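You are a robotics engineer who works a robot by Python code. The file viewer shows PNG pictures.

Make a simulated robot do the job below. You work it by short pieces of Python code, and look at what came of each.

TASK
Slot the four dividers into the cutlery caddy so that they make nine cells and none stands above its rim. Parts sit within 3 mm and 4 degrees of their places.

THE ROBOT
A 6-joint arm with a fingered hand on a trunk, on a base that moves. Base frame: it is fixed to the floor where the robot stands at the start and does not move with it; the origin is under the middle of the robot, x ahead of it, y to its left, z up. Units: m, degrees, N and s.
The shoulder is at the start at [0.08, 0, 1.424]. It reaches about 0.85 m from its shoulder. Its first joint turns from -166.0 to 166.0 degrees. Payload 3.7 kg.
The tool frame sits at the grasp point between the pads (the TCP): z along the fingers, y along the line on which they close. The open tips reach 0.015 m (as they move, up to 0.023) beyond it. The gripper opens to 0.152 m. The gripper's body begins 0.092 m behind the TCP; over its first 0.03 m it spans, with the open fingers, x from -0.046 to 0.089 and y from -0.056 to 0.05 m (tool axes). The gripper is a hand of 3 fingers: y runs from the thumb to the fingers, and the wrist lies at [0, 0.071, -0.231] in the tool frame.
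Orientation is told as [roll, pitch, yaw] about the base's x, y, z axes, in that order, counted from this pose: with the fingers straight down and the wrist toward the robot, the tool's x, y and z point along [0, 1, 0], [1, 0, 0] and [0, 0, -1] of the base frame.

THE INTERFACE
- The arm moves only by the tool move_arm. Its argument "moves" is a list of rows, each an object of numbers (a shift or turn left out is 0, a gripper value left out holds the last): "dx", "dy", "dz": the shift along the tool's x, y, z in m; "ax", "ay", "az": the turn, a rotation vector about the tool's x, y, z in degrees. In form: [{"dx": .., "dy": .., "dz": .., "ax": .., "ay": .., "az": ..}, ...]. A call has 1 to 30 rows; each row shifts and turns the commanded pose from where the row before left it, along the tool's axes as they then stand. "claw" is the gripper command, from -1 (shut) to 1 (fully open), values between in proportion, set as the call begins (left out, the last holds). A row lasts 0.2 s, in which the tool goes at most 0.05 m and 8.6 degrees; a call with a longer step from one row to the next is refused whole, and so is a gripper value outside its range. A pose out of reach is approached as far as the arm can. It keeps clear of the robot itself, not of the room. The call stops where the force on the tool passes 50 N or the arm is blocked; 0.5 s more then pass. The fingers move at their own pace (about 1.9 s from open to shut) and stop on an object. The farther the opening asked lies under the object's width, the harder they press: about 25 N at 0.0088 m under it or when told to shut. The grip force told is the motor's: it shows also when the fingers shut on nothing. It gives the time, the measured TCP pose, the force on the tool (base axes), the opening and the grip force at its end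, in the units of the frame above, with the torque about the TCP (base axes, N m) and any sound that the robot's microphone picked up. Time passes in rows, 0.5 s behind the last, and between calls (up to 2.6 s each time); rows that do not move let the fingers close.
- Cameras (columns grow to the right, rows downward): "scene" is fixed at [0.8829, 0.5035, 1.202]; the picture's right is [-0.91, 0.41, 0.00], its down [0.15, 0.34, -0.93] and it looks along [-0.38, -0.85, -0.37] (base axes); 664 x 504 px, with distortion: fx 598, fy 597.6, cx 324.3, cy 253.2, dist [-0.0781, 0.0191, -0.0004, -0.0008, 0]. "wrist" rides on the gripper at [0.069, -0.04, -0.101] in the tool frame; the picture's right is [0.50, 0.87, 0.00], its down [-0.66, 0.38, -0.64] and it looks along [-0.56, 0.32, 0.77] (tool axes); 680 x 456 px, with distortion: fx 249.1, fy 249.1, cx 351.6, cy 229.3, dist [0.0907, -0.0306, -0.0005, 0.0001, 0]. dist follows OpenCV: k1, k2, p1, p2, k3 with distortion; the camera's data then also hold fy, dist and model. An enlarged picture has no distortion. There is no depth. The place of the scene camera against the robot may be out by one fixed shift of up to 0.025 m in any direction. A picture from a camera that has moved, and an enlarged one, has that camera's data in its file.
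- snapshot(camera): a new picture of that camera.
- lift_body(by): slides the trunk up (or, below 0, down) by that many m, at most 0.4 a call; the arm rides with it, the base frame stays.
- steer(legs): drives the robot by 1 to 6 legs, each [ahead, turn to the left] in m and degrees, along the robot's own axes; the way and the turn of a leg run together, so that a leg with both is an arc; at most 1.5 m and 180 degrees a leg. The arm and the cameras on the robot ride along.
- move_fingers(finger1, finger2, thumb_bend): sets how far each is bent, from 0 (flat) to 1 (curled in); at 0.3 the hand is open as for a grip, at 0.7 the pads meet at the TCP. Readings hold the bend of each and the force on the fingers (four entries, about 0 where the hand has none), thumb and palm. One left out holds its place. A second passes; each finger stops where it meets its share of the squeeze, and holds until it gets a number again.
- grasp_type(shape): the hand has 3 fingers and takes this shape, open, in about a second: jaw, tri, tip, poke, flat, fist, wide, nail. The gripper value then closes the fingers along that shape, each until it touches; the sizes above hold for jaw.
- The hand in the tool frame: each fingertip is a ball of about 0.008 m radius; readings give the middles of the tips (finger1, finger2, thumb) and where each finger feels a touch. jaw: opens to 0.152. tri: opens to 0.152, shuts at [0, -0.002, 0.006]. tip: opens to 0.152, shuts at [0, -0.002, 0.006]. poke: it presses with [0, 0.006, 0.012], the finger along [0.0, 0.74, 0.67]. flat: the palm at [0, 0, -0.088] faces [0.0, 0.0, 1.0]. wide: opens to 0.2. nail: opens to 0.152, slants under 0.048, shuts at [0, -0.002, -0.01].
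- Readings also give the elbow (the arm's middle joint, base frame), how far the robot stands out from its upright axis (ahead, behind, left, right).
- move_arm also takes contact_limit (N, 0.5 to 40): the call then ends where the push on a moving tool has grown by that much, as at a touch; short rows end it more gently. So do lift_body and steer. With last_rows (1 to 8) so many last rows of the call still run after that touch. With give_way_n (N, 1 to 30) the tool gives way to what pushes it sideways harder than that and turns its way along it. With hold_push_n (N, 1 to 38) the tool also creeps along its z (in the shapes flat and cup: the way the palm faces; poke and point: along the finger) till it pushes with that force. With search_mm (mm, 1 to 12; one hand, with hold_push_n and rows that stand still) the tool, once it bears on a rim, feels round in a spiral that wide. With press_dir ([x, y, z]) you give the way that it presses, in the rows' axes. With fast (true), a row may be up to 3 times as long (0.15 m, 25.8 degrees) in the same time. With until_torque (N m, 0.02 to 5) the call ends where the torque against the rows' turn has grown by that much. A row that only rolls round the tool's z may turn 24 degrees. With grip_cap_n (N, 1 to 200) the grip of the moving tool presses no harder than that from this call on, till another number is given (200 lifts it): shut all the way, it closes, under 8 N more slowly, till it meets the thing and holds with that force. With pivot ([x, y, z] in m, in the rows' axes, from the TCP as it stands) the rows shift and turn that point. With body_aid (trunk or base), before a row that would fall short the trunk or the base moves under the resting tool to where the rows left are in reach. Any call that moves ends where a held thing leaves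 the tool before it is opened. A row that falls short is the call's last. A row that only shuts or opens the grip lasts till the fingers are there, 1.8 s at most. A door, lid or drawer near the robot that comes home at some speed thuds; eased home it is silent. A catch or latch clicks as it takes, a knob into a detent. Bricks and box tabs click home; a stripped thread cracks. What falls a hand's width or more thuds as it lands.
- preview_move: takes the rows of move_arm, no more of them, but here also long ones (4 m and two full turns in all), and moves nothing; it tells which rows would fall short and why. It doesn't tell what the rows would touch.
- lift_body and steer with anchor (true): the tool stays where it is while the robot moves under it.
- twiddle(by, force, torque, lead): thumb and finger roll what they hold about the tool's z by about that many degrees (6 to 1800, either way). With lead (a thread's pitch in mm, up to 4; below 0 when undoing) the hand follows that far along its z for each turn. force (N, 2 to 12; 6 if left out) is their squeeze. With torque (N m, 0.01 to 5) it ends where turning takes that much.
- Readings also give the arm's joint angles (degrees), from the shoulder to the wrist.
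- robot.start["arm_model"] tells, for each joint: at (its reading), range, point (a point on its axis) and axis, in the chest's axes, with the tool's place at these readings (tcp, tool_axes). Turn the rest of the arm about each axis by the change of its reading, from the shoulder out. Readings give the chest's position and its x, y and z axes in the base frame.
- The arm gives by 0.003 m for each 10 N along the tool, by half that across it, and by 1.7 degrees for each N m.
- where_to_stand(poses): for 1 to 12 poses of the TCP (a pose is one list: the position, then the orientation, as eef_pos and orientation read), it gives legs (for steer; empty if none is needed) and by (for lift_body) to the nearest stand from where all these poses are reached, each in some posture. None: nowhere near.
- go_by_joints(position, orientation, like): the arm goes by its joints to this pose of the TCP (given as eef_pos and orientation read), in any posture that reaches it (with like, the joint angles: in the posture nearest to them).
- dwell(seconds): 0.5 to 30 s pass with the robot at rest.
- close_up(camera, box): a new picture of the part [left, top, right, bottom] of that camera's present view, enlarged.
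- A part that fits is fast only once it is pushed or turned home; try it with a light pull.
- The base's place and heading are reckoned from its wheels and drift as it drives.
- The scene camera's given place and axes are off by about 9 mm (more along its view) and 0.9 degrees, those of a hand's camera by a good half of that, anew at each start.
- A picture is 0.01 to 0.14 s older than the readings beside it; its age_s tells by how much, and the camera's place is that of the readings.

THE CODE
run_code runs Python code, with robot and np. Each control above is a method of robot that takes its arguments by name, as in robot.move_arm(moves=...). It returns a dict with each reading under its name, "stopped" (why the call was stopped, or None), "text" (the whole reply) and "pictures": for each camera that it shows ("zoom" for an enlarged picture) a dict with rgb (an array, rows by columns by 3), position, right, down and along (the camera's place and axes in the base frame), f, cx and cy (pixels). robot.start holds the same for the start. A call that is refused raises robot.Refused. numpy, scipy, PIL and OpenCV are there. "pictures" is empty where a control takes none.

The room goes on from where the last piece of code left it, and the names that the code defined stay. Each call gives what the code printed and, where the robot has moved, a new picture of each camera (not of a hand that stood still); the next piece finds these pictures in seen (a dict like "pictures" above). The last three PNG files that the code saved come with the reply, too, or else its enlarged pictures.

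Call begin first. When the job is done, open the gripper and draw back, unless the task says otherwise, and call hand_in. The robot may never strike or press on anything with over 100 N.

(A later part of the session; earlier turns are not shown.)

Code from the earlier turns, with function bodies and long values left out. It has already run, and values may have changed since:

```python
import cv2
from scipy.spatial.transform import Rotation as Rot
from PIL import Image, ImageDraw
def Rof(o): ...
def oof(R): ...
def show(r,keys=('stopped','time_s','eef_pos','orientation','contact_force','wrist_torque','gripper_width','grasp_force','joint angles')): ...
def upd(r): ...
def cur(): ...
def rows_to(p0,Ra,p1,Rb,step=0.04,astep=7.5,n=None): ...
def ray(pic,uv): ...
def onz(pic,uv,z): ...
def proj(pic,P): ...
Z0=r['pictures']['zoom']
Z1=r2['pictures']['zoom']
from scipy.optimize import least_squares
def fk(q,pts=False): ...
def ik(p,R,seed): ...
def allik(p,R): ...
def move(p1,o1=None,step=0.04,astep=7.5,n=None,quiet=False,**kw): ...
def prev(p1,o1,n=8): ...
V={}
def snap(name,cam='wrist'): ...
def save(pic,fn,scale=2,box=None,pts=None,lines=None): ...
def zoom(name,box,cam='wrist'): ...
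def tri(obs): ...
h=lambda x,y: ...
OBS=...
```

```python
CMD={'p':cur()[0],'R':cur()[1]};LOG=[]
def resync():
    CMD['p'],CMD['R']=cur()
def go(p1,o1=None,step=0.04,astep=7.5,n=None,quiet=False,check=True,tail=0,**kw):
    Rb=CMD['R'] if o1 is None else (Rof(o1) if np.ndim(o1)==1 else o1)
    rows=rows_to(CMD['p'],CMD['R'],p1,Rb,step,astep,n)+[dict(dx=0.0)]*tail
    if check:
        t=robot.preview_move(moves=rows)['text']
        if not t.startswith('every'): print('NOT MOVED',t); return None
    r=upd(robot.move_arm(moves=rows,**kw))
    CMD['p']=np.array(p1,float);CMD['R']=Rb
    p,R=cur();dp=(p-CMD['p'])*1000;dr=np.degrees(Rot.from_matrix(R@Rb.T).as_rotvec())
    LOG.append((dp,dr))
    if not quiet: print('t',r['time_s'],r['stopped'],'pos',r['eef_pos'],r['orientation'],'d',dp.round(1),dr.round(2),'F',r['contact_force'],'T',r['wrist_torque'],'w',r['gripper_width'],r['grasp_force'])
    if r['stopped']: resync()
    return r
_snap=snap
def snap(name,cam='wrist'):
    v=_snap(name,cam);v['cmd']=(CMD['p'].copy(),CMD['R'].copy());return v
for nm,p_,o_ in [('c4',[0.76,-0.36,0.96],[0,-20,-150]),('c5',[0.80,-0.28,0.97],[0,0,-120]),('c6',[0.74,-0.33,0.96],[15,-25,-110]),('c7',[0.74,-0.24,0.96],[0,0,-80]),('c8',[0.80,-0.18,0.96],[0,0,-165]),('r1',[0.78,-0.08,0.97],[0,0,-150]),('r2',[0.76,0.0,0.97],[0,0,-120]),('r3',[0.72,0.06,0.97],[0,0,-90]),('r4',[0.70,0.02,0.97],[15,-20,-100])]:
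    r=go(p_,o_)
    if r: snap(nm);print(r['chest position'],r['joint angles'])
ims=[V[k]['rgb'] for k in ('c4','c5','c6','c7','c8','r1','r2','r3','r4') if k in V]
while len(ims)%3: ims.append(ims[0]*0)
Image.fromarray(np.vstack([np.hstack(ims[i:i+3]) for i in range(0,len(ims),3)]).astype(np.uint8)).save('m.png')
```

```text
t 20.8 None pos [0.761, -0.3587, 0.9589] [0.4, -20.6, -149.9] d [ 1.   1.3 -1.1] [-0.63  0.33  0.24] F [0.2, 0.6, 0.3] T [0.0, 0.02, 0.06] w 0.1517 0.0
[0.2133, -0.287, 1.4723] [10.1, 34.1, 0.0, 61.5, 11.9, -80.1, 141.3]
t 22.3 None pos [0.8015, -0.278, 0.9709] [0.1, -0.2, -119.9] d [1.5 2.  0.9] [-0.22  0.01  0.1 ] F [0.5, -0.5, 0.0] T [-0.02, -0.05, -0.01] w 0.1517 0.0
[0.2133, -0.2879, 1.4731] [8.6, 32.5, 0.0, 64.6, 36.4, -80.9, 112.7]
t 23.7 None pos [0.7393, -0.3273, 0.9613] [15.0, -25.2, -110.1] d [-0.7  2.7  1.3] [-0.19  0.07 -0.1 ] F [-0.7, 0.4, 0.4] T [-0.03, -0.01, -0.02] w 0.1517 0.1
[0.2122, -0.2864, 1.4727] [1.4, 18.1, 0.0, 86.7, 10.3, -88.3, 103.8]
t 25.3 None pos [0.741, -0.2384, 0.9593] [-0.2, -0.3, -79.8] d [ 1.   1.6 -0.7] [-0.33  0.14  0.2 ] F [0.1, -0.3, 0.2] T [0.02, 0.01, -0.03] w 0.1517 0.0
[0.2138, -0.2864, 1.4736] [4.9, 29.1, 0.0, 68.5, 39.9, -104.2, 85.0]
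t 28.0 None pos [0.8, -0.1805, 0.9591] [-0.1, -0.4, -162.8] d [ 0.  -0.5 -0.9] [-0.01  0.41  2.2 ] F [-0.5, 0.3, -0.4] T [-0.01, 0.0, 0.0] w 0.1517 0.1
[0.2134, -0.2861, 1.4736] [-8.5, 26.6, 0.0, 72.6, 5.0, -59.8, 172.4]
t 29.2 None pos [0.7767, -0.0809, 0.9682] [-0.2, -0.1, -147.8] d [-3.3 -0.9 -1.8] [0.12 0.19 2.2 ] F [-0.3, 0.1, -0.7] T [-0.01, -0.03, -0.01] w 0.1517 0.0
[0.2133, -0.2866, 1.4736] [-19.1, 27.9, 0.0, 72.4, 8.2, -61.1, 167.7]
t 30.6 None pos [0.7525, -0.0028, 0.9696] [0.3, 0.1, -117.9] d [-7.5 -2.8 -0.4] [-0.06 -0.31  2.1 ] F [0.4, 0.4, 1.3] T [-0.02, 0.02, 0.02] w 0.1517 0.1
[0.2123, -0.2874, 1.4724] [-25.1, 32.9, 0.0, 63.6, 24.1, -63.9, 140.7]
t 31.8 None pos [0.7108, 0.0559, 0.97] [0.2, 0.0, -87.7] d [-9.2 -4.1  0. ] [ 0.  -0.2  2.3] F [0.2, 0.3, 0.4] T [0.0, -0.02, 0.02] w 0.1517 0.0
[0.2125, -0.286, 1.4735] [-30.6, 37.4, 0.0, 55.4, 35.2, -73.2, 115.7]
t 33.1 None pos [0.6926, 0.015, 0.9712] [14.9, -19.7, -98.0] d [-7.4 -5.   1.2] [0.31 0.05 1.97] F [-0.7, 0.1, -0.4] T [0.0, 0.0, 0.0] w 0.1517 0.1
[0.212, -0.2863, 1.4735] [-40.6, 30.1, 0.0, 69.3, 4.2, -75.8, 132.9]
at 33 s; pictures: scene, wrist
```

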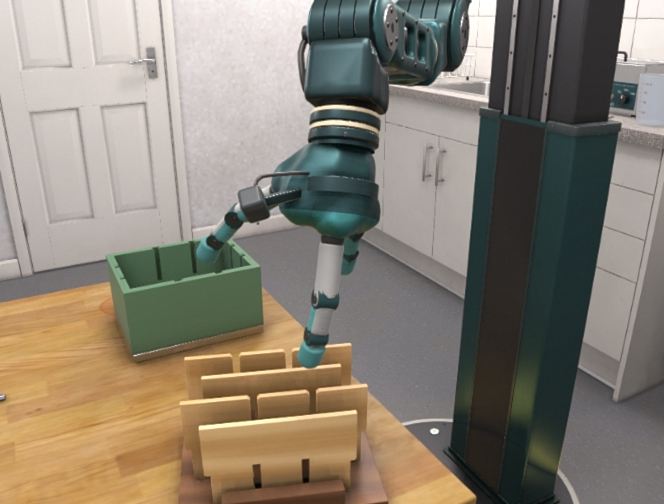

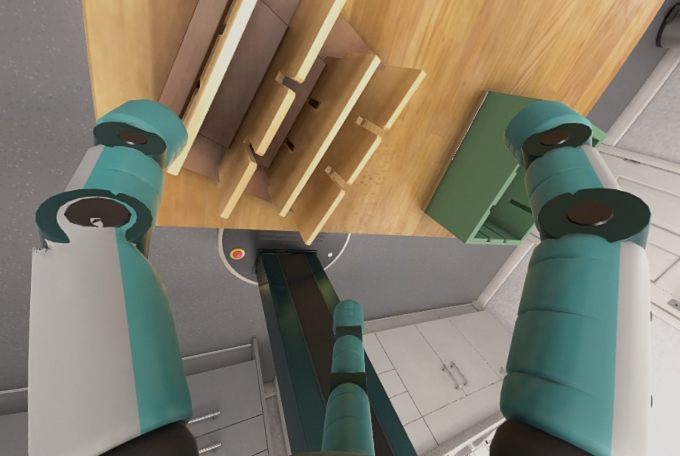

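View /workdir/runs/start0/m.png

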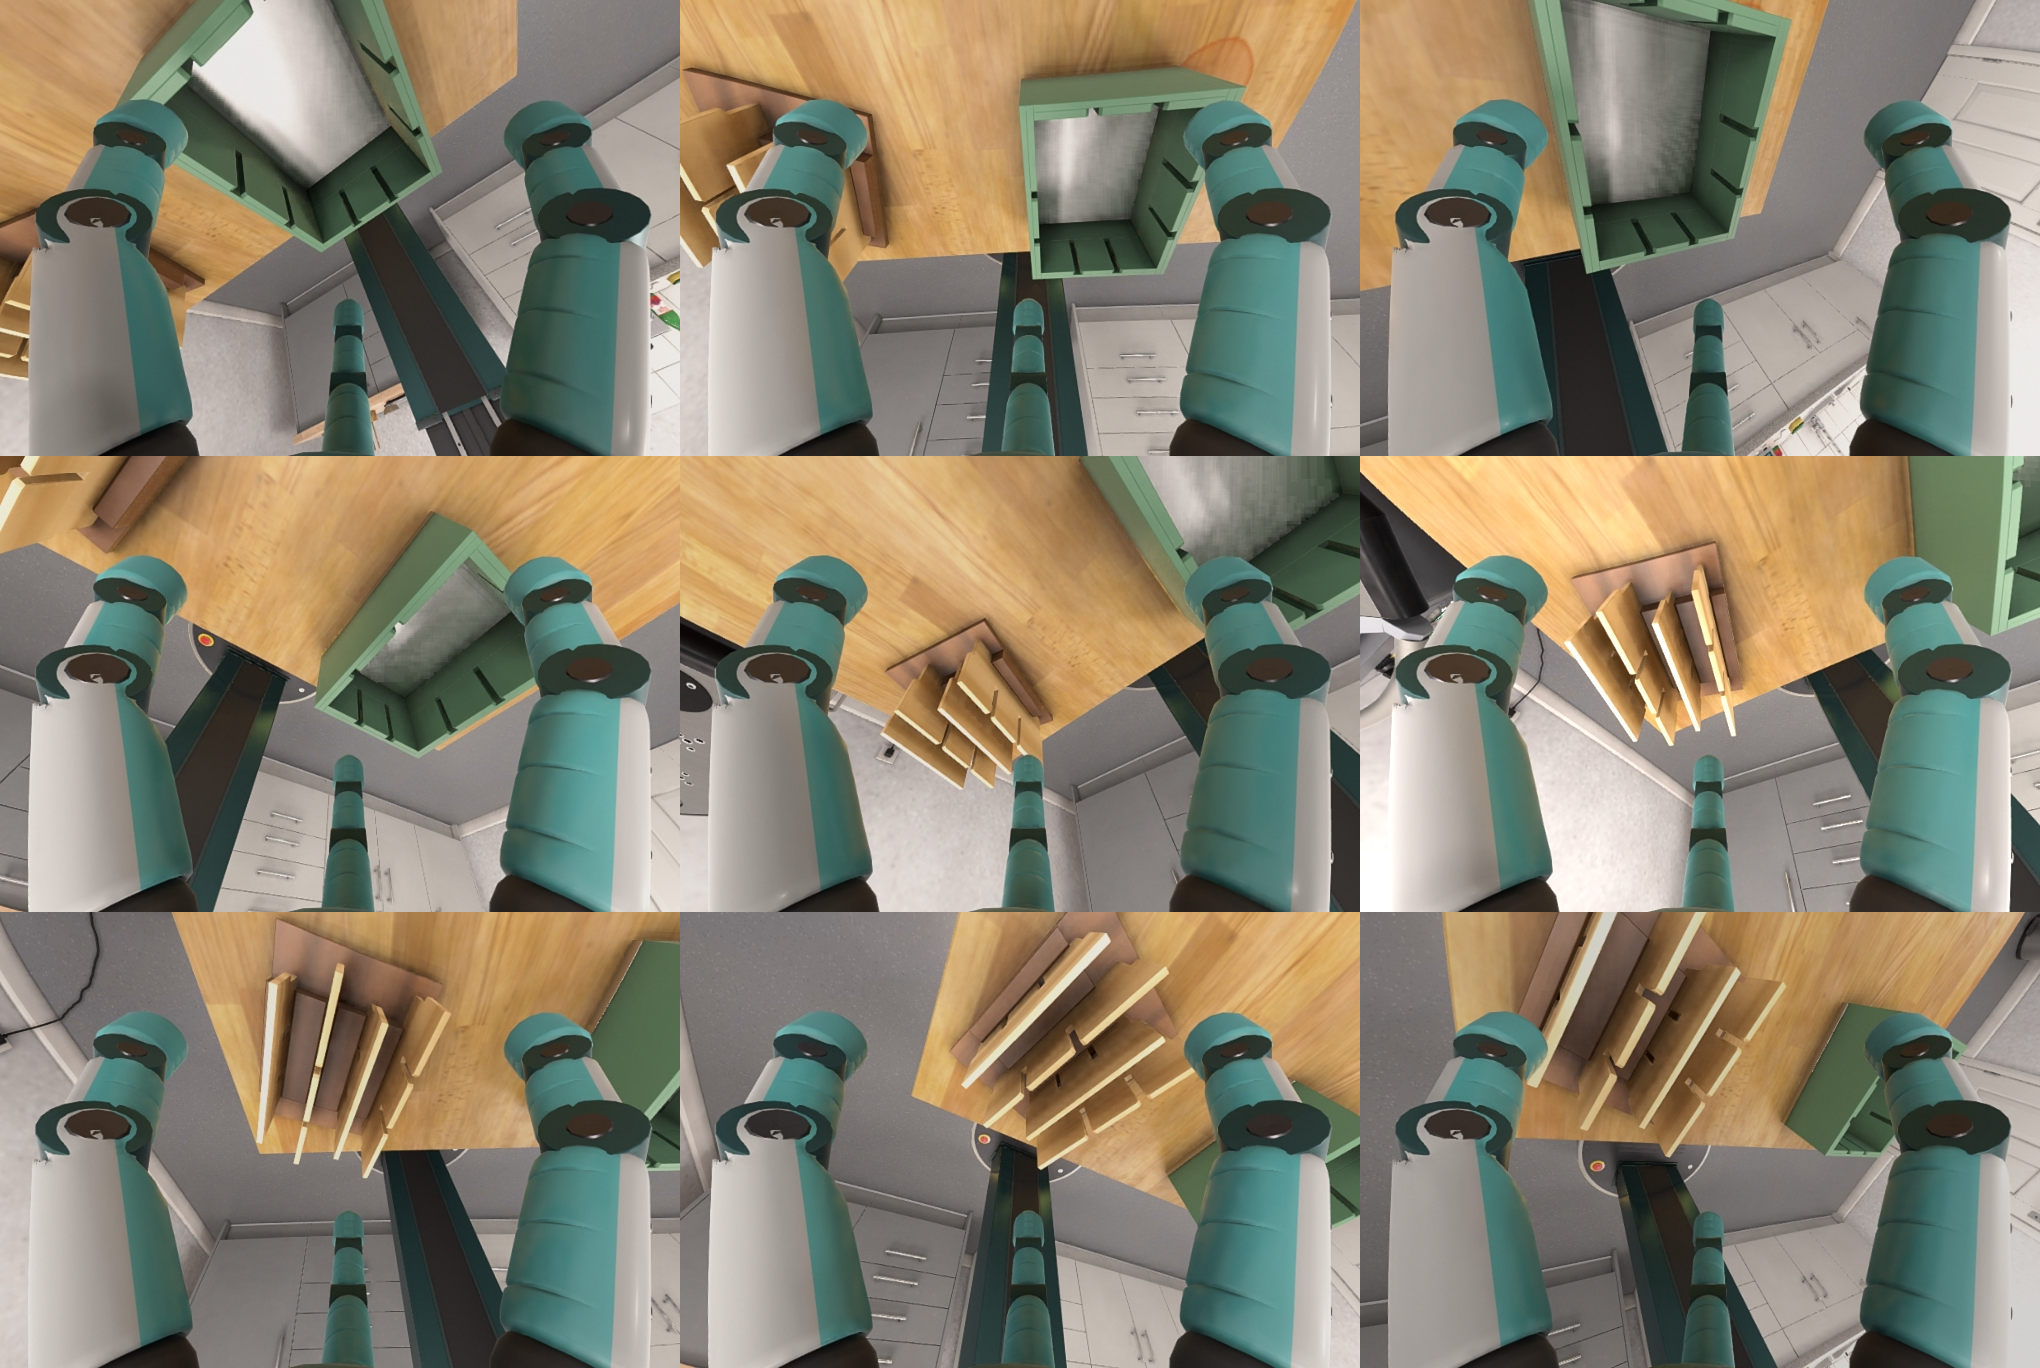

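```python
from scipy.ndimage import map_coordinates, gaussian_filter
CT=np.array([0.069,-0.04,-0.101])
def axes(v): return np.stack([v['right'],v['down'],v['along']],1)
_a=np.array([V[k]['tcp'][1].T@axes(V[k]) for k in V if 'dist' in V[k]]).mean(0);u_,_,vt_=np.linalg.svd(_a);RC=u_@vt_
CT=np.array([V[k]['tcp'][1].T@(V[k]['position']-V[k]['tcp'][0]) for k in V if 'dist' in V[k]]).mean(0);print(CT,RC)
def toolpose(v):
    A=axes(v);u,_,vt=np.linalg.svd(A);A=u@vt
    R=A@RC.T;return v['position']-R@CT,R
def camof(v,he,pv=np.zeros(6),pose=None):
    p,R=toolpose(v) if pose is None else pose
    p=p+pv[:3]*1e-3;R=Rot.from_rotvec(np.radians(pv[3:])).as_matrix()@R
    A=R@Rot.from_rotvec(np.radians(he[3:])).as_matrix()@RC
    o=dict(v);o.update(position=p+R@(CT+he[:3]*1e-3),right=A[:,0],down=A[:,1],along=A[:,2]);return o
def cadpt(c,q):
    q=np.array(q,float).reshape(-1,3);a=np.radians(c[2]);Rz=np.array([[np.cos(a),-np.sin(a),0],[np.sin(a),np.cos(a),0],[0,0,1]])
    return (q@Rz.T+[c[0],c[1],c[3]])/1000
SG={'A':(1,1),'B':(1,-1),'C':(-1,-1),'D':(-1,1)}
OBS['A']+=[('c5',(340,106)),('c7',(474,73))];OBS['B']+=[('c6',(430,17))]
OBS['C']+=[('c4',(441,172)),('c5',(484,274)),('c6',(375,238)),('c7',(418,301))]
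OBS['D']+=[('c4',(322,251)),('c5',(351,279)),('c6',(226,273)),('c7',(316,251))]
names=['c0','c1','c2','c3','c4','c5','c6','c7']
def res(x):
    he=x[:6];c=x[6:12];pv=x[12:].reshape(-1,6);o=[]
    cams={n:camof(V[n],he,pv[i]) for i,n in enumerate(names)}
    for k,ob in OBS.items():
        P=cadpt(c,[SG[k][0]*c[4]/2,SG[k][1]*c[5]/2,0])
        for n,uv in ob:o+=list((proj(cams[n],P)[0]-uv)/0.6)
    return np.r_[o,he[:3]/4,he[3:]/0.5,(pv/[.7,.7,.7,.15,.15,.15]).ravel()]
x0=np.r_[np.zeros(6),734,-355,3.4,863,203,162,np.zeros(6*len(names))]
s=least_squares(res,x0);print(s.x[:12].round(2),s.cost,np.sqrt(np.diag(np.linalg.inv(s.jac.T@s.jac)))[:12].round(2));print(s.x[12:].reshape(-1,6).round(2))
X0=s.x.copy()
```

```text
[ 0.06917449 -0.04050772 -0.09998135] [[ 4.99366261e-01 -6.62930233e-01 -5.57814345e-01]
 [ 8.66390983e-01  3.82067233e-01  3.21545165e-01]
 [-3.94276988e-05 -6.43854126e-01  7.65148262e-01]]
[-7.0000e-01  8.8000e-01  1.7500e+00  7.0000e-02  7.1000e-01 -2.3000e-01
  7.3510e+02 -3.5674e+02  3.5800e+00  8.6033e+02  2.0323e+02  1.6230e+02] 30.7821462411518 [1.21 1.26 1.63 0.16 0.16 0.25 0.71 0.6  0.25 2.06 1.3  1.07]
[[ 0.21  0.56  0.31  0.11 -0.01  0.09]
 [-0.35  0.23  0.15  0.02  0.01  0.03]
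 [ 0.95 -0.47  0.18 -0.03 -0.06  0.03]
 [ 0.13  0.23 -0.32 -0.04 -0.   -0.04]
 [ 0.4  -0.72  0.38 -0.06  0.01  0.07]
 [-0.54 -0.35 -0.28 -0.   -0.01  0.17]
 [-0.98 -0.47 -0.83  0.03 -0.06 -0.17]
 [ 0.18  0.99  0.42 -0.02 -0.02 -0.13]]
at 33 s; pictures: none, as the robot has not moved
```

```python
save(V['r2'],'r2.png',4,(230,20,470,280));save(V['r3'],'r3.png',4,(260,0,520,270));save(V['c8'],'c8.png',5,(190,150,390,345))
```

```text
at 33 s; pictures: r2.png, r3.png, c8.png
```

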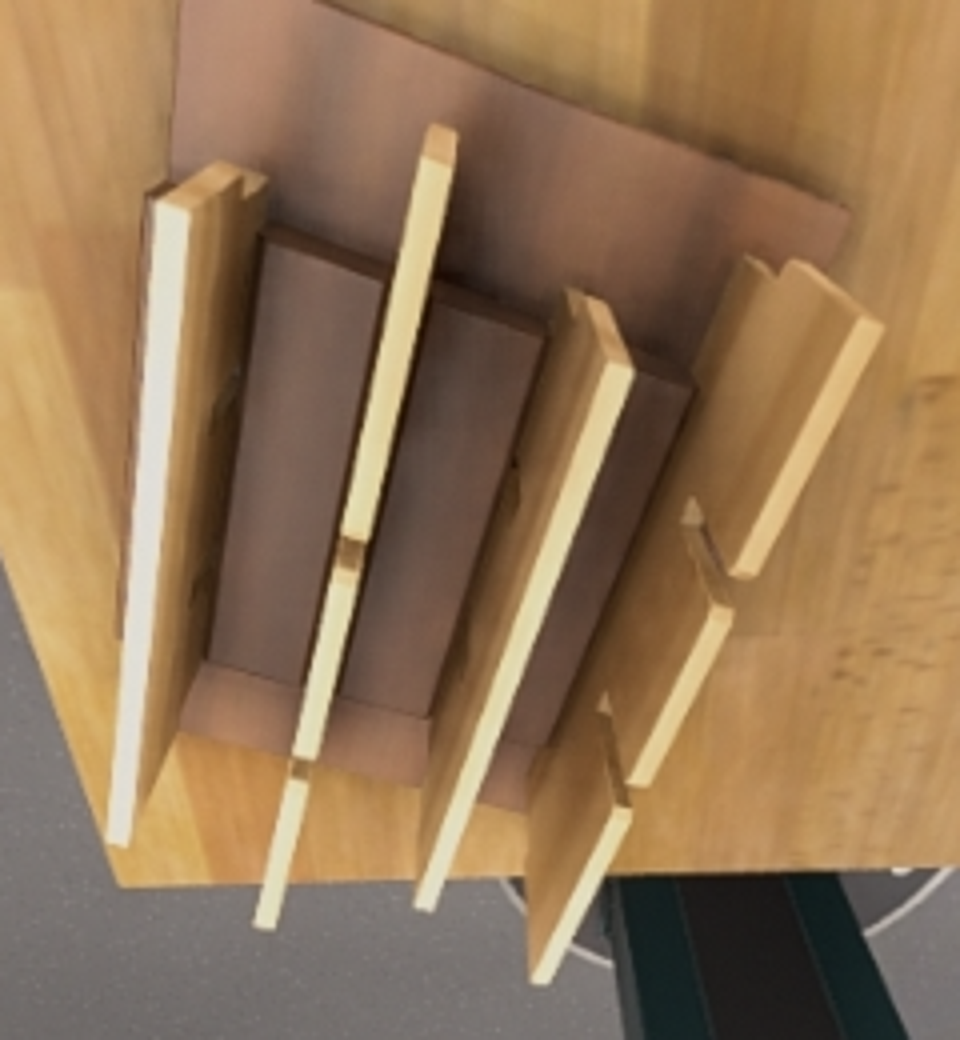

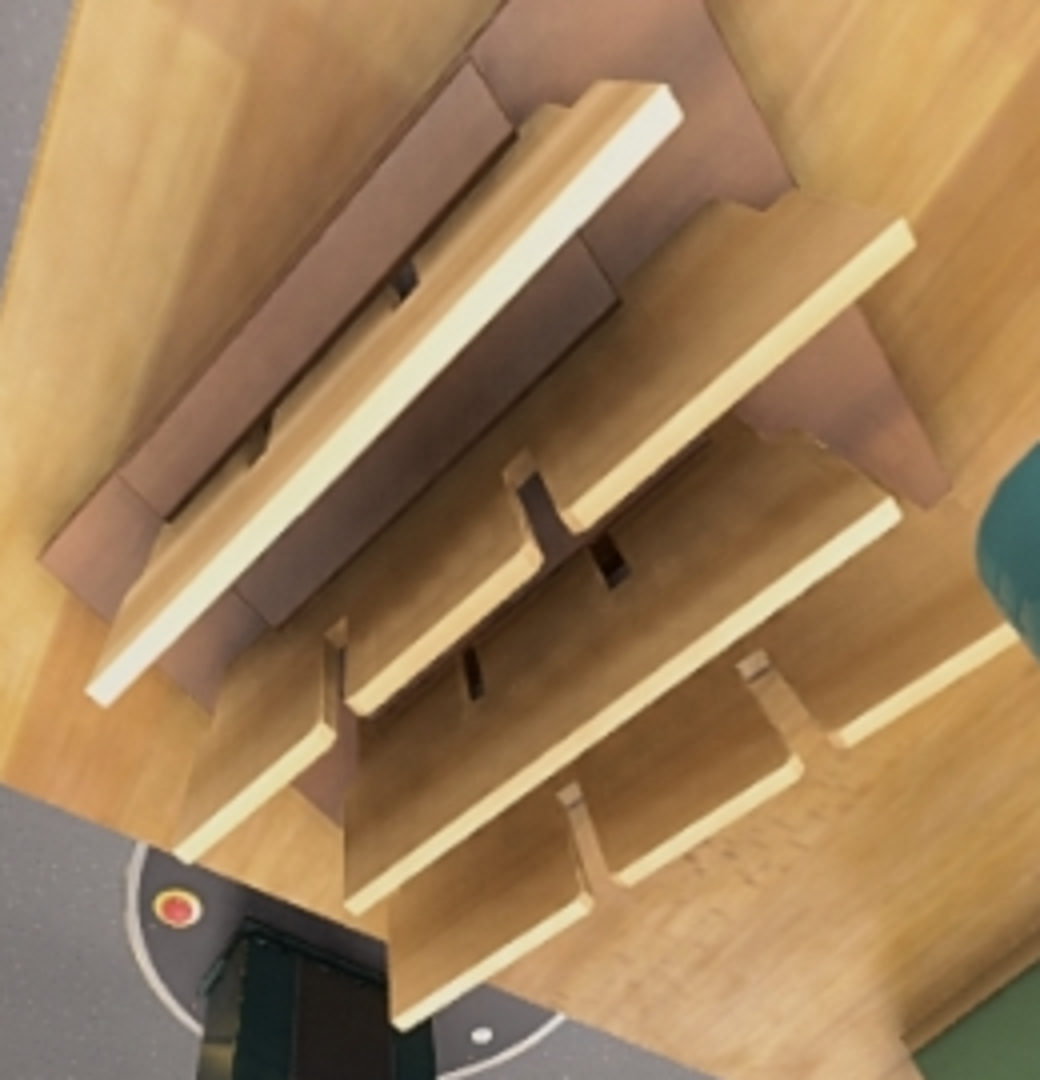

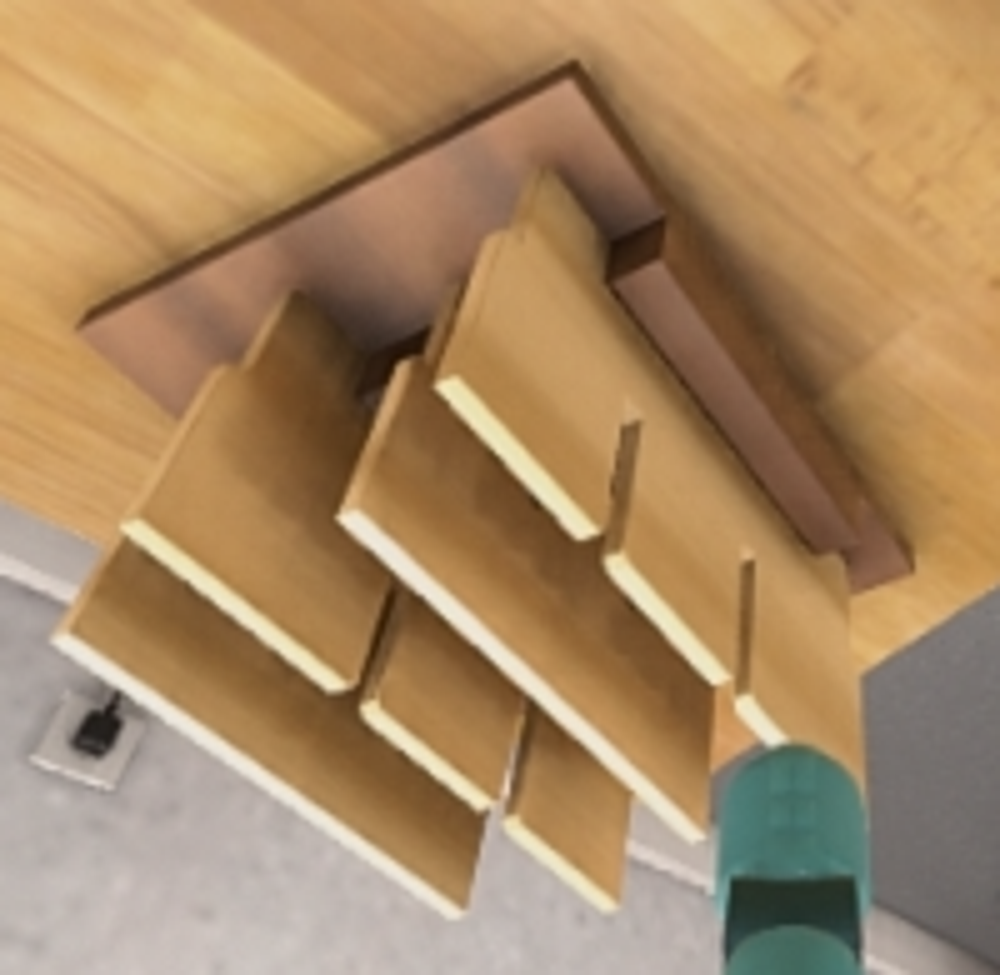

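```python
def cv_(box,s): return lambda x,y:((x+.5)/s-.5+box[0],(y+.5)/s-.5+box[1])
a=cv_((230,20),4);b=cv_((260,0),4);c_=cv_((190,150),5)
DO={'4P':[('r2',a(172,206)),('r3',b(675,101)),('c8',c_(62,638))],
'4M':[('r2',a(118,845)),('r3',b(95,699)),('c8',c_(458,914)),('r4',(173,174))],
'3P':[('r2',a(435,161)),('r3',b(909,231)),('c8',c_(131,525))],
'3M':[('r2',a(264,928)),('r3',b(181,858)),('c8',c_(611,908)),('r4',(226,217))],
'2P':[('r2',a(621,367)),('r3',b(896,507)),('c8',c_(348,514)),('r4',(377,57))],
'2M':[('r2',a(424,909)),('r3',b(351,910)),('c8',c_(700,838)),('r4',(283,215))],
'1P':[('r2',a(872,321)),('c8',c_(446,381)),('r4',(424,72))],
'1M':[('r2',a(540,983)),('r3',b(397,1025)),('r4',(309,244))]}
names=['c0','c1','c2','c3','c4','c5','c6','c7','c8','r2','r3','r4']
def res2(x):
    he=x[:6];c=x[6:12];D=x[12:36].reshape(-1,3);pv=x[36:].reshape(-1,6);o=[]
    cams={n:camof(V[n],he,pv[i]) for i,n in enumerate(names)}
    for k,ob in OBS.items():
        P=cadpt(c,[SG[k][0]*c[4]/2,SG[k][1]*c[5]/2,0])
        for n,uv in ob:o+=list((proj(cams[n],P)[0]-uv)/0.6)
    for P,(k,ob) in zip(D,DO.items()):
        for n,uv in ob:o+=list((proj(cams[n],P/1000)[0]-uv)/(0.6 if n=='r4' else .35))
    return np.r_[o,he[:3]/4,he[3:]/0.5,(pv/[.7,.7,.7,.15,.15,.15]).ravel()]
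x0=np.r_[X0[:12],np.ravel([tri(o)[0]*1000 for o in DO.values()]),np.zeros(6*len(names))]
s=least_squares(res2,x0);print(s.x[:12].round(2),s.cost,np.sqrt(np.diag(np.linalg.inv(s.jac.T@s.jac)))[:15].round(2))
X1=s.x.copy();HE=X1[:6];D=X1[12:36].reshape(-1,2,3)
for k,d in zip('4321',D):
    e=d[0]-d[1];print(k,d.mean(0).round(1),np.linalg.norm(e).round(1),np.degrees(np.arctan2(e[1],e[0])).round(2),e[2].round(1))
print(X1[36:].reshape(-1,6).round(2))
```

```text
[ 1.0000e-01  6.3000e-01  2.5000e+00 -8.0000e-02  6.0000e-01 -2.2000e-01
  7.3514e+02 -3.5717e+02  3.5500e+00  8.6004e+02  2.0344e+02  1.6245e+02] 43.46415820539713 [1.11 1.18 1.38 0.14 0.14 0.22 0.67 0.56 0.22 1.82 1.25 1.03 1.14 1.11
 1.73]
4 [729.3  71.7 860.4] 149.0 -14.84 -0.8
3 [718.8  31.3 860.5] 188.1 -14.75 -1.6
2 [707.8  -9.4 859.9] 148.8 -14.64 -1.0
1 [696.8 -50.  859.5] 189.0 -14.77 -0.8
[[ 0.23  0.6   0.37  0.11 -0.01  0.09]
 [-0.23  0.33  0.16  0.03 -0.01  0.04]
 [ 0.79 -0.54  0.24 -0.03 -0.06  0.01]
 [ 0.39  0.18 -0.32 -0.05 -0.04 -0.04]
 [ 0.51 -0.7   0.29 -0.06 -0.01  0.07]
 [-0.62 -0.31 -0.38  0.01 -0.03  0.17]
 [-1.07 -0.39 -0.8   0.06 -0.05 -0.17]
 [-0.01  0.83  0.43 -0.01 -0.02 -0.16]
 [-0.26 -0.4   0.48  0.1   0.13  0.11]
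 [-0.94  0.3  -0.77 -0.01  0.01 -0.01]
 [ 0.45 -0.06  0.25 -0.02  0.01  0.08]
 [ 0.75  0.17  0.04  0.   -0.14 -0.09]]
at 33 s; pictures: none, as the robot has not moved
```

```python
FK={'k':1}
def resync():
    CMD['p'],CMD['R']=cur();FK['k']=1
def filt():
    p,R=cur();FK['k']=min(FK['k']+1,8);k=FK['k']
    CMD['p']=CMD['p']+(p-CMD['p'])/k
    CMD['R']=Rot.from_rotvec(Rot.from_matrix(R@CMD['R'].T).as_rotvec()/k).as_matrix()@CMD['R']
def rep(r,extra=''):
    print('t',r['time_s'],r['stopped'],'pos',r['eef_pos'],r['orientation'],extra,'F',r['contact_force'],'T',r['wrist_torque'],'w',r['gripper_width'],r['grasp_force'])
def go(p1,o1=None,step=0.04,astep=7.5,n=None,quiet=False,check=True,tail=0,f=True,**kw):
    Rb=CMD['R'] if o1 is None else (Rof(o1) if np.ndim(o1)==1 else o1)
    rows=rows_to(CMD['p'],CMD['R'],p1,Rb,step,astep,n)+[dict(dx=0.0)]*tail
    if check:
        t=robot.preview_move(moves=rows)['text']
        if not t.startswith('every'): print('NOT MOVED',t); raise RuntimeError('unreachable')
    r=upd(robot.move_arm(moves=rows,**kw))
    CMD['p']=np.array(p1,float);CMD['R']=Rb
    p,R=cur();dp=(p-CMD['p'])*1000;dr=np.degrees(Rot.from_matrix(R@Rb.T).as_rotvec())
    if not quiet: rep(r,f'd {dp.round(1)} {dr.round(2)}')
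    if r['stopped']: resync()
    elif f: filt()
    return r
def claw(w,n=3,**kw):
    r=upd(robot.move_arm(moves=[dict(dx=0.0)]*n,claw=float(np.clip(w/0.152*2-1,-1,1)),**kw));rep(r)
    print('  tips',r['fingertips'],r['bend'],r['finger forces']);return r
resync()
go([0.6968,-0.050,0.95],[0,0,-104.75])
claw(0.03,8)
zoom('h1',[180,130,380,330],'scene');save(V['h1'],'h1.png',1)
claw(0.006,5)
zoom('h2',[180,130,380,330],'scene');save(V['h2'],'h2.png',1)
```

```text
t 34.4 None pos [0.6968, -0.05, 0.9503] [0.0, -0.3, -104.6] d [0.  0.  0.3] [-0.29  0.08  0.15] F [-1.0, -0.4, 0.5] T [0.0, 0.01, -0.01] w 0.1517 0.1
t 38.5 None pos [0.6957, -0.0508, 0.9485] [0.1, -0.5, -104.6]  F [0.0, 0.1, 0.5] T [0.0, -0.02, -0.02] w 0.0305 0.1
  tips [[0.0193, 0.0116, 0.0061], [-0.0197, 0.0115, 0.0055], [-0.0004, -0.0243, 0.0053]] [0.62, 0.62, 0.62] [0.1, 0.1, 0.0, 0.0, 0.0, 0.0]
t 40.3 None pos [0.6957, -0.0508, 0.9485] [0.1, -0.5, -104.6]  F [0.5, -0.5, -0.2] T [0.03, 0.02, 0.01] w 0.0063 0.1
  tips [[0.0084, 0.0054, 0.0059], [-0.0092, 0.0053, 0.0056], [-0.0008, -0.0116, 0.0055]] [0.69, 0.69, 0.68] [0.0, 0.0, 0.0, 0.0, 0.0, 0.1]
at 40 s; pictures: scene, wrist, h1.png, h2.png
```

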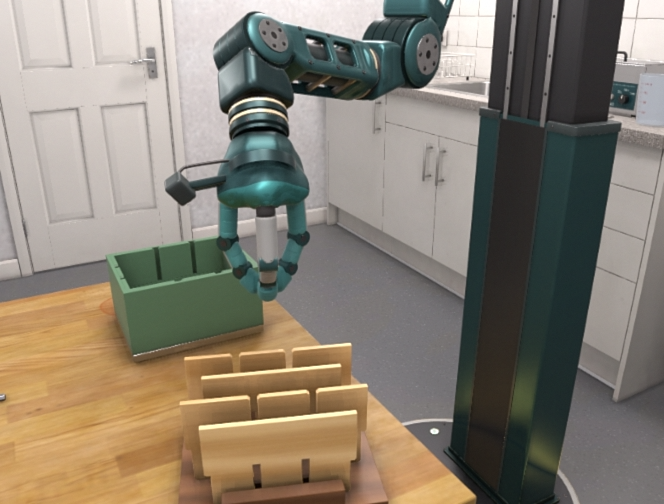

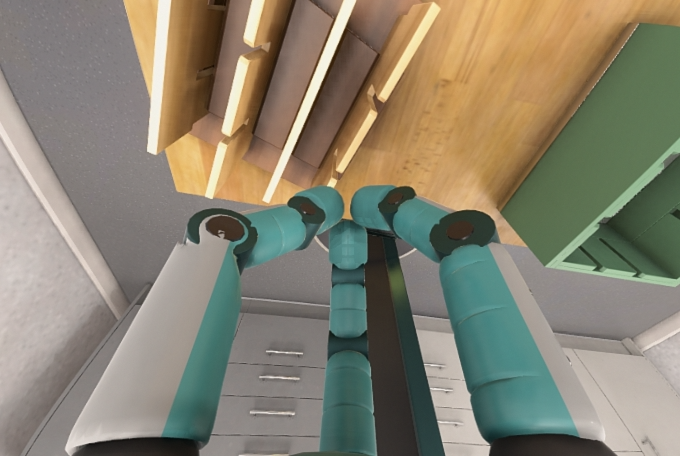

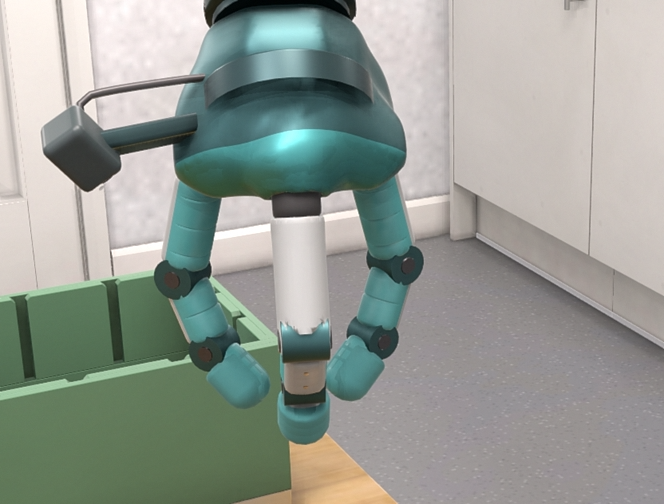

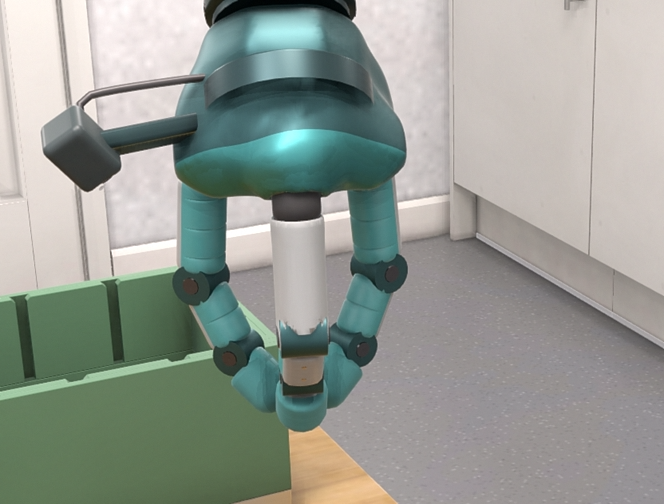

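```python
V['Z0']=Z0;V['Z1']=Z1
cad=X1[6:12]
def dend(k): 
    i='4321'.index(k[0]);return D[i,0 if k[1]=='P' else 1]/1000
SO=[('Z0',(126,246),cadpt(cad,[cad[4]/2,cad[5]/2,0])[0]),('Z0',(69,125),cadpt(cad,[cad[4]/2,-cad[5]/2,0])[0]),('Z0',(451,61),cadpt(cad,[-cad[4]/2,-cad[5]/2,0])[0]),('Z0',(556,160),cadpt(cad,[-cad[4]/2,cad[5]/2,0])[0]),
('Z1',(72,95.5),dend('1P')),('Z1',(528,56),dend('1M')),('Z1',(118.5,149),dend('2P')),('Z1',(500,113.5),dend('2M')),('Z1',(59,219),dend('3P')),('Z1',(572,168),dend('3M')),('Z1',(111,288),dend('4P')),('Z1',(543,242),dend('4M'))]
def scam(v,x):
    o=dict(v);Rr=Rot.from_rotvec(np.radians(x[3:])).as_matrix()
    o.update(position=v['position']+x[:3]/1000,right=Rr@v['right'],down=Rr@v['down'],along=Rr@v['along']);return o
f=lambda x:np.concatenate([proj(scam(V[n],x),P)[0]-uv for n,uv,P in SO])
s=least_squares(f,np.zeros(6));SC=s.x;print(SC.round(2),f(SC).round(1))
zoom('s1',[175,385,285,504],'scene');save(V['s1'],'s1.png',1.5)
zoom('s2',[270,375,380,504],'scene');save(V['s2'],'s2.png',1.5)
zoom('s3',[145,228,265,300],'scene');save(V['s3'],'s3.png',1.5)
for k in ('s1','s2','s3'): print(V[k]['rgb'].shape,V[k]['f'])
```

```text
[-6.64  5.73 13.65  0.03 -0.04  0.43] [-0.6  1.8 -1.8 -1.7 -0.6 -1.4  4.   2.5  0.5  0.4  0.3  0.   0.6  0.3
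 -0.7 -0.6 -0.2  0.4 -1.5 -0.8 -0.2 -0.8  0.3 -0. ]
(504, 664, 3) 2449.5
(504, 664, 3) 2276.8
(504, 664, 3) 3277.0
at 40 s; pictures: s1.png, s2.png, s3.png
```

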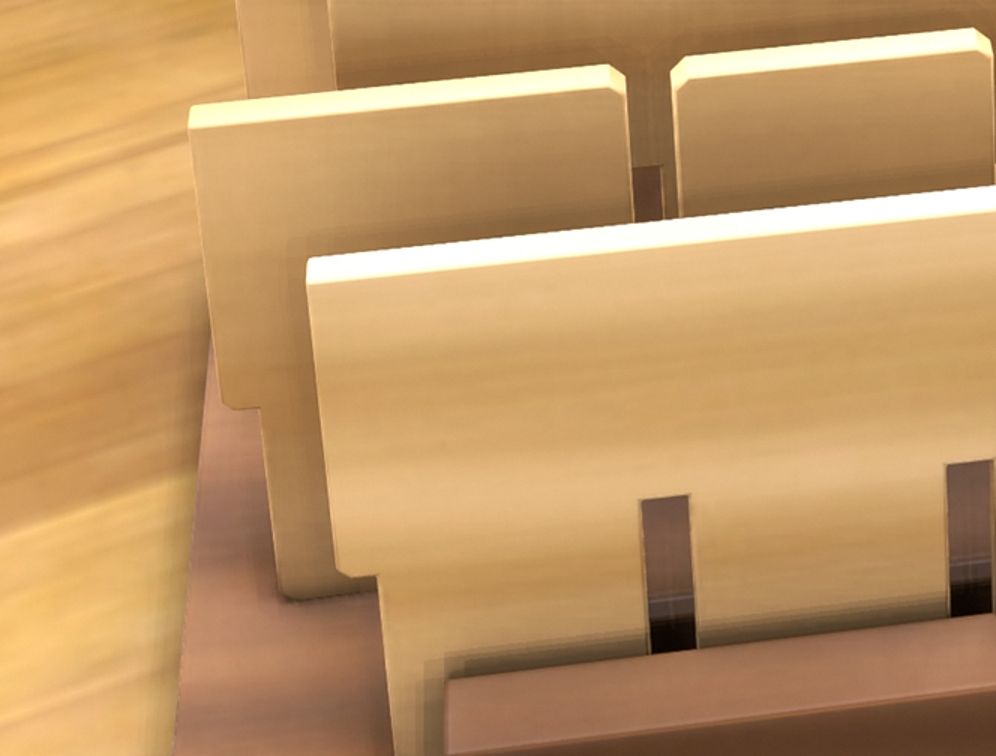

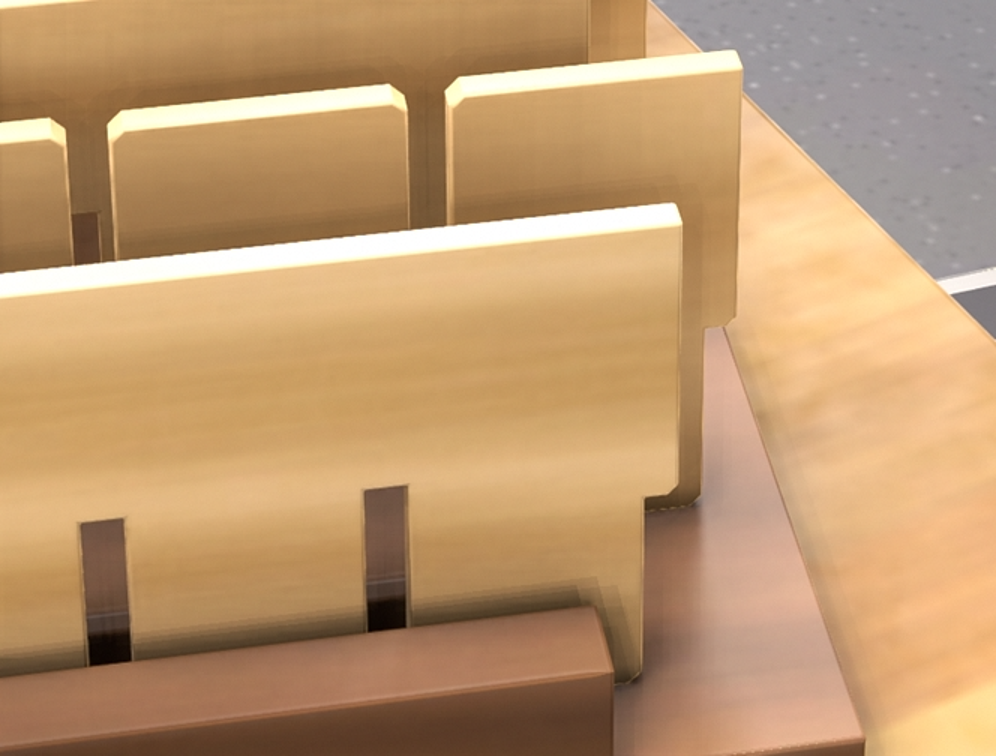

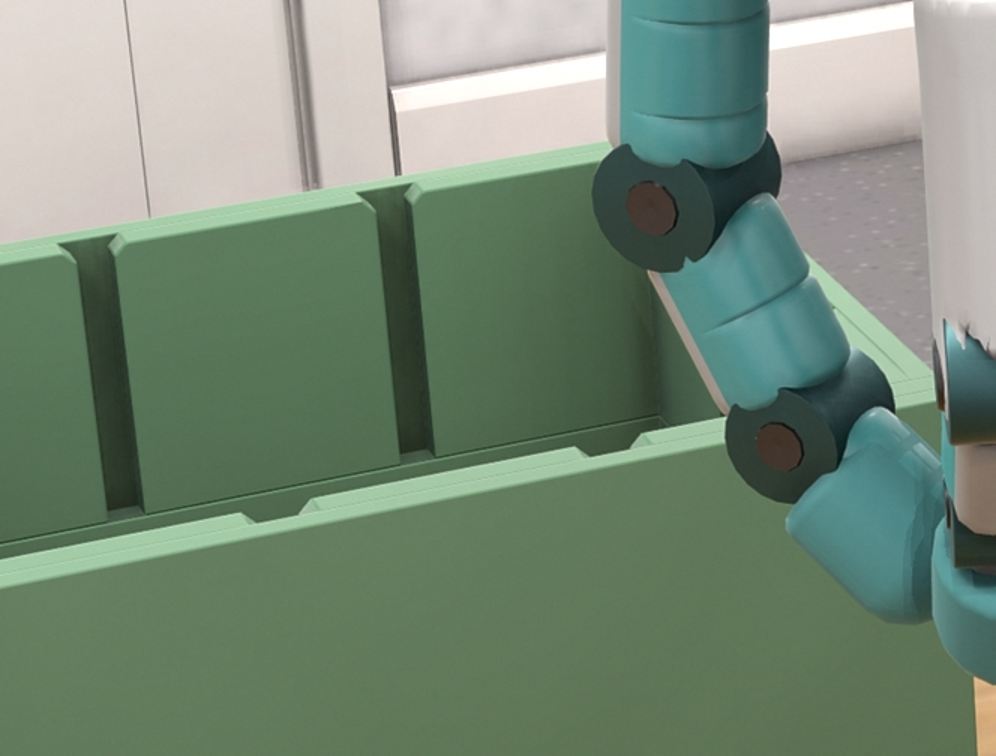

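```python
def onplane(pic,uv,P0,n):
    d=ray(pic,uv);t=((P0-pic['position'])@n)/(d@n);return pic['position']+d*t[:,None]
a=np.radians(-14.75);EX=np.array([np.cos(a),np.sin(a),0]);EY=np.array([-np.sin(a),np.cos(a),0])
g=cv_((0,0),1.5)
def meas(k,vn,pts):
    C=D['4321'.index(k)].mean(0)/1000
    P=onplane(scam(V[vn],SC),[g(*p) for p in pts],C+EY*0.0025,EY)-C
    print(k,vn,[(round(p@EX*1000,1),round(p[2]*1000,1)) for p in P])
meas('4','s1',[(307,285),(336,566),(350,577),(378,574),(640,499),(690,494),(946,464),(993,459)])
meas('4','s2',[(681,224),(679,482),(645,497),(641,672),(630,684),(80,522),(125,518),(364,490),(408,485)])
meas('3','s1',[(190,129),(220,398),(260,407),(279,590),(290,601),(611,86),(626,98),(676,93),(688,79)])
meas('3','s2',[(742,69),(736,317),(704,328),(699,497),(690,506),(407,114),(451,108)])
# thickness
for k,vn,p in (('4','s1',[(400,248),(400,276)]),('3','s1',[(400,85),(400,107)])):
    P=onz(scam(V[vn],SC),[g(*q) for q in p],0.860);print('thick',(P[1]-P[0])@EY*1000)
a=np.radians(cad[2]);CX=np.array([np.cos(a),np.sin(a),0]);CY=np.array([-np.sin(a),np.cos(a),0]);CC=np.array([cad[0],cad[1],cad[3]])/1000
P=onz(scam(V['s3'],SC),[g(*q) for q in [(57,244),(121,233),(355,193),(419,182),(62,255),(128,245),(200,234),(200,209)]],CC[2])-CC
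print([(round(p@CX*1000,1),round(p@CY*1000,1)) for p in P])
P=onplane(scam(V['s3'],SC),[g(*q) for q in [(77,267),(118,260),(107,523),(145,515),(375,214),(413,207),(400,464),(436,457)]],CC-CY*0.068,CY)-CC
print([(round(p@CX*1000,1),round(p[2]*1000,1)) for p in P])
```

```text
4 s1 [(np.float64(74.7), np.float64(-1.2)), (np.float64(74.5), np.float64(-54.3)), (np.float64(72.6), np.float64(-56.8)), (np.float64(68.3), np.float64(-56.8)), (np.float64(27.6), np.float64(-48.0)), (np.float64(19.9), np.float64(-48.1)), (np.float64(-20.3), np.float64(-47.8)), (np.float64(-27.7), np.float64(-47.9))]
4 s2 [(np.float64(-74.2), np.float64(0.1)), (np.float64(-74.9), np.float64(-53.8)), (np.float64(-69.0), np.float64(-56.3)), (np.float64(-68.9), np.float64(-95.1)), (np.float64(-67.0), np.float64(-97.5)), (np.float64(27.4), np.float64(-48.0)), (np.float64(19.9), np.float64(-48.2)), (np.float64(-20.4), np.float64(-48.0)), (np.float64(-27.9), np.float64(-47.9))]
3 s1 [(np.float64(94.2), np.float64(-1.4)), (np.float64(94.1), np.float64(-54.5)), (np.float64(87.9), np.float64(-57.2)), (np.float64(88.0), np.float64(-95.5)), (np.float64(86.4), np.float64(-98.1)), (np.float64(27.9), np.float64(-0.9)), (np.float64(25.6), np.float64(-3.5)), (np.float64(17.6), np.float64(-3.4)), (np.float64(15.5), np.float64(-1.0))]
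3 s2 [(np.float64(-94.4), np.float64(-0.2)), (np.float64(-94.8), np.float64(-54.5)), (np.float64(-88.8), np.float64(-56.2)), (np.float64(-88.8), np.float64(-95.3)), (np.float64(-87.1), np.float64(-97.2)), (np.float64(-34.1), np.float64(-2.9)), (np.float64(-42.0), np.float64(-2.6))]
thick 6.581438327150401
thick 5.912354701302513
[(np.float64(28.9), np.float64(-74.9)), (np.float64(16.3), np.float64(-75.0)), (np.float64(-31.0), np.float64(-75.5)), (np.float64(-44.3), np.float64(-75.6)), (np.float64(29.3), np.float64(-68.4)), (np.float64(16.5), np.float64(-67.8)), (np.float64(2.5), np.float64(-67.2)), (np.float64(-0.9), np.float64(-81.0))]
[(np.float64(26.8), np.float64(-2.8)), (np.float64(18.8), np.float64(-2.8)), (np.float64(26.7), np.float64(-58.2)), (np.float64(19.1), np.float64(-58.1)), (np.float64(-32.8), np.float64(-2.3)), (np.float64(-40.6), np.float64(-2.2)), (np.float64(-33.3), np.float64(-57.6)), (np.float64(-40.8), np.float64(-57.6))]
at 40 s; pictures: none, as the robot has not moved
```

```python
np.set_printoptions(suppress=True,linewidth=160,legacy='1.25')
PV={n:X1[36:].reshape(-1,6)[i] for i,n in enumerate(names)}
def cam(n): return camof(V[n],HE,PV.get(n,np.zeros(6)))
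def rect(pic,O,U,W,ur,wr,s=4,marks=()):
    us=np.arange(ur[0],ur[1],1/s);ws=np.arange(wr[1],wr[0],-1/s)
    uu,ww=np.meshgrid(us,ws);P=O+uu.reshape(-1,1)*U/1000+ww.reshape(-1,1)*W/1000
    uv=proj(pic,P).reshape(uu.shape+(2,)).astype(np.float32)
    im=cv2.remap(np.asarray(pic['rgb']).astype(np.uint8),uv[...,0],uv[...,1],cv2.INTER_CUBIC)
    im=Image.fromarray(im);d=ImageDraw.Draw(im)
    for L in marks: d.line([((u-ur[0])*s,(wr[1]-w)*s) for u,w in L],fill=(255,0,255),width=1)
    return np.array(im)
GX=(22,-38);GY=(24,-24)
mk=[[(-101.7,-81.2),(101.7,-81.2),(101.7,81.2),(-101.7,81.2),(-101.7,-81.2)]]+[[(x,-90),(x,90)] for x in GX]+[[(-110,y),(110,y)] for y in GY]
ims=[rect(cam(n),CC,CX,CY,(-110,110),(-90,90),3,mk) for n in ('c1','c2','c3','c5')]
Image.fromarray(np.vstack([np.hstack(ims[:2]),np.hstack(ims[2:])])).save('rim.png')
UZ=np.array([0,0,1.])
ims=[]
for k,vn,sg in (('1','c8',-1),('2','r3',1),('3','r3',1),('4','Z1',1)):
    C=D['4321'.index(k)].mean(0)/1000
    xs=(38,-22) if k=='1' else (22,-38) if k=='3' else (24,-24)
    ims.append(rect(cam(vn) if vn!='Z1' else scam(V[vn],SC),C+sg*EY*.003,EX,UZ,(-105,105),(-105,10),3,[[(x,-105),(x,10)] for x in xs]))
Image.fromarray(np.vstack([np.hstack(ims[:2]),np.hstack(ims[2:])])).save('div.png')
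```

```text
at 40 s; pictures: rim.png, div.png
```

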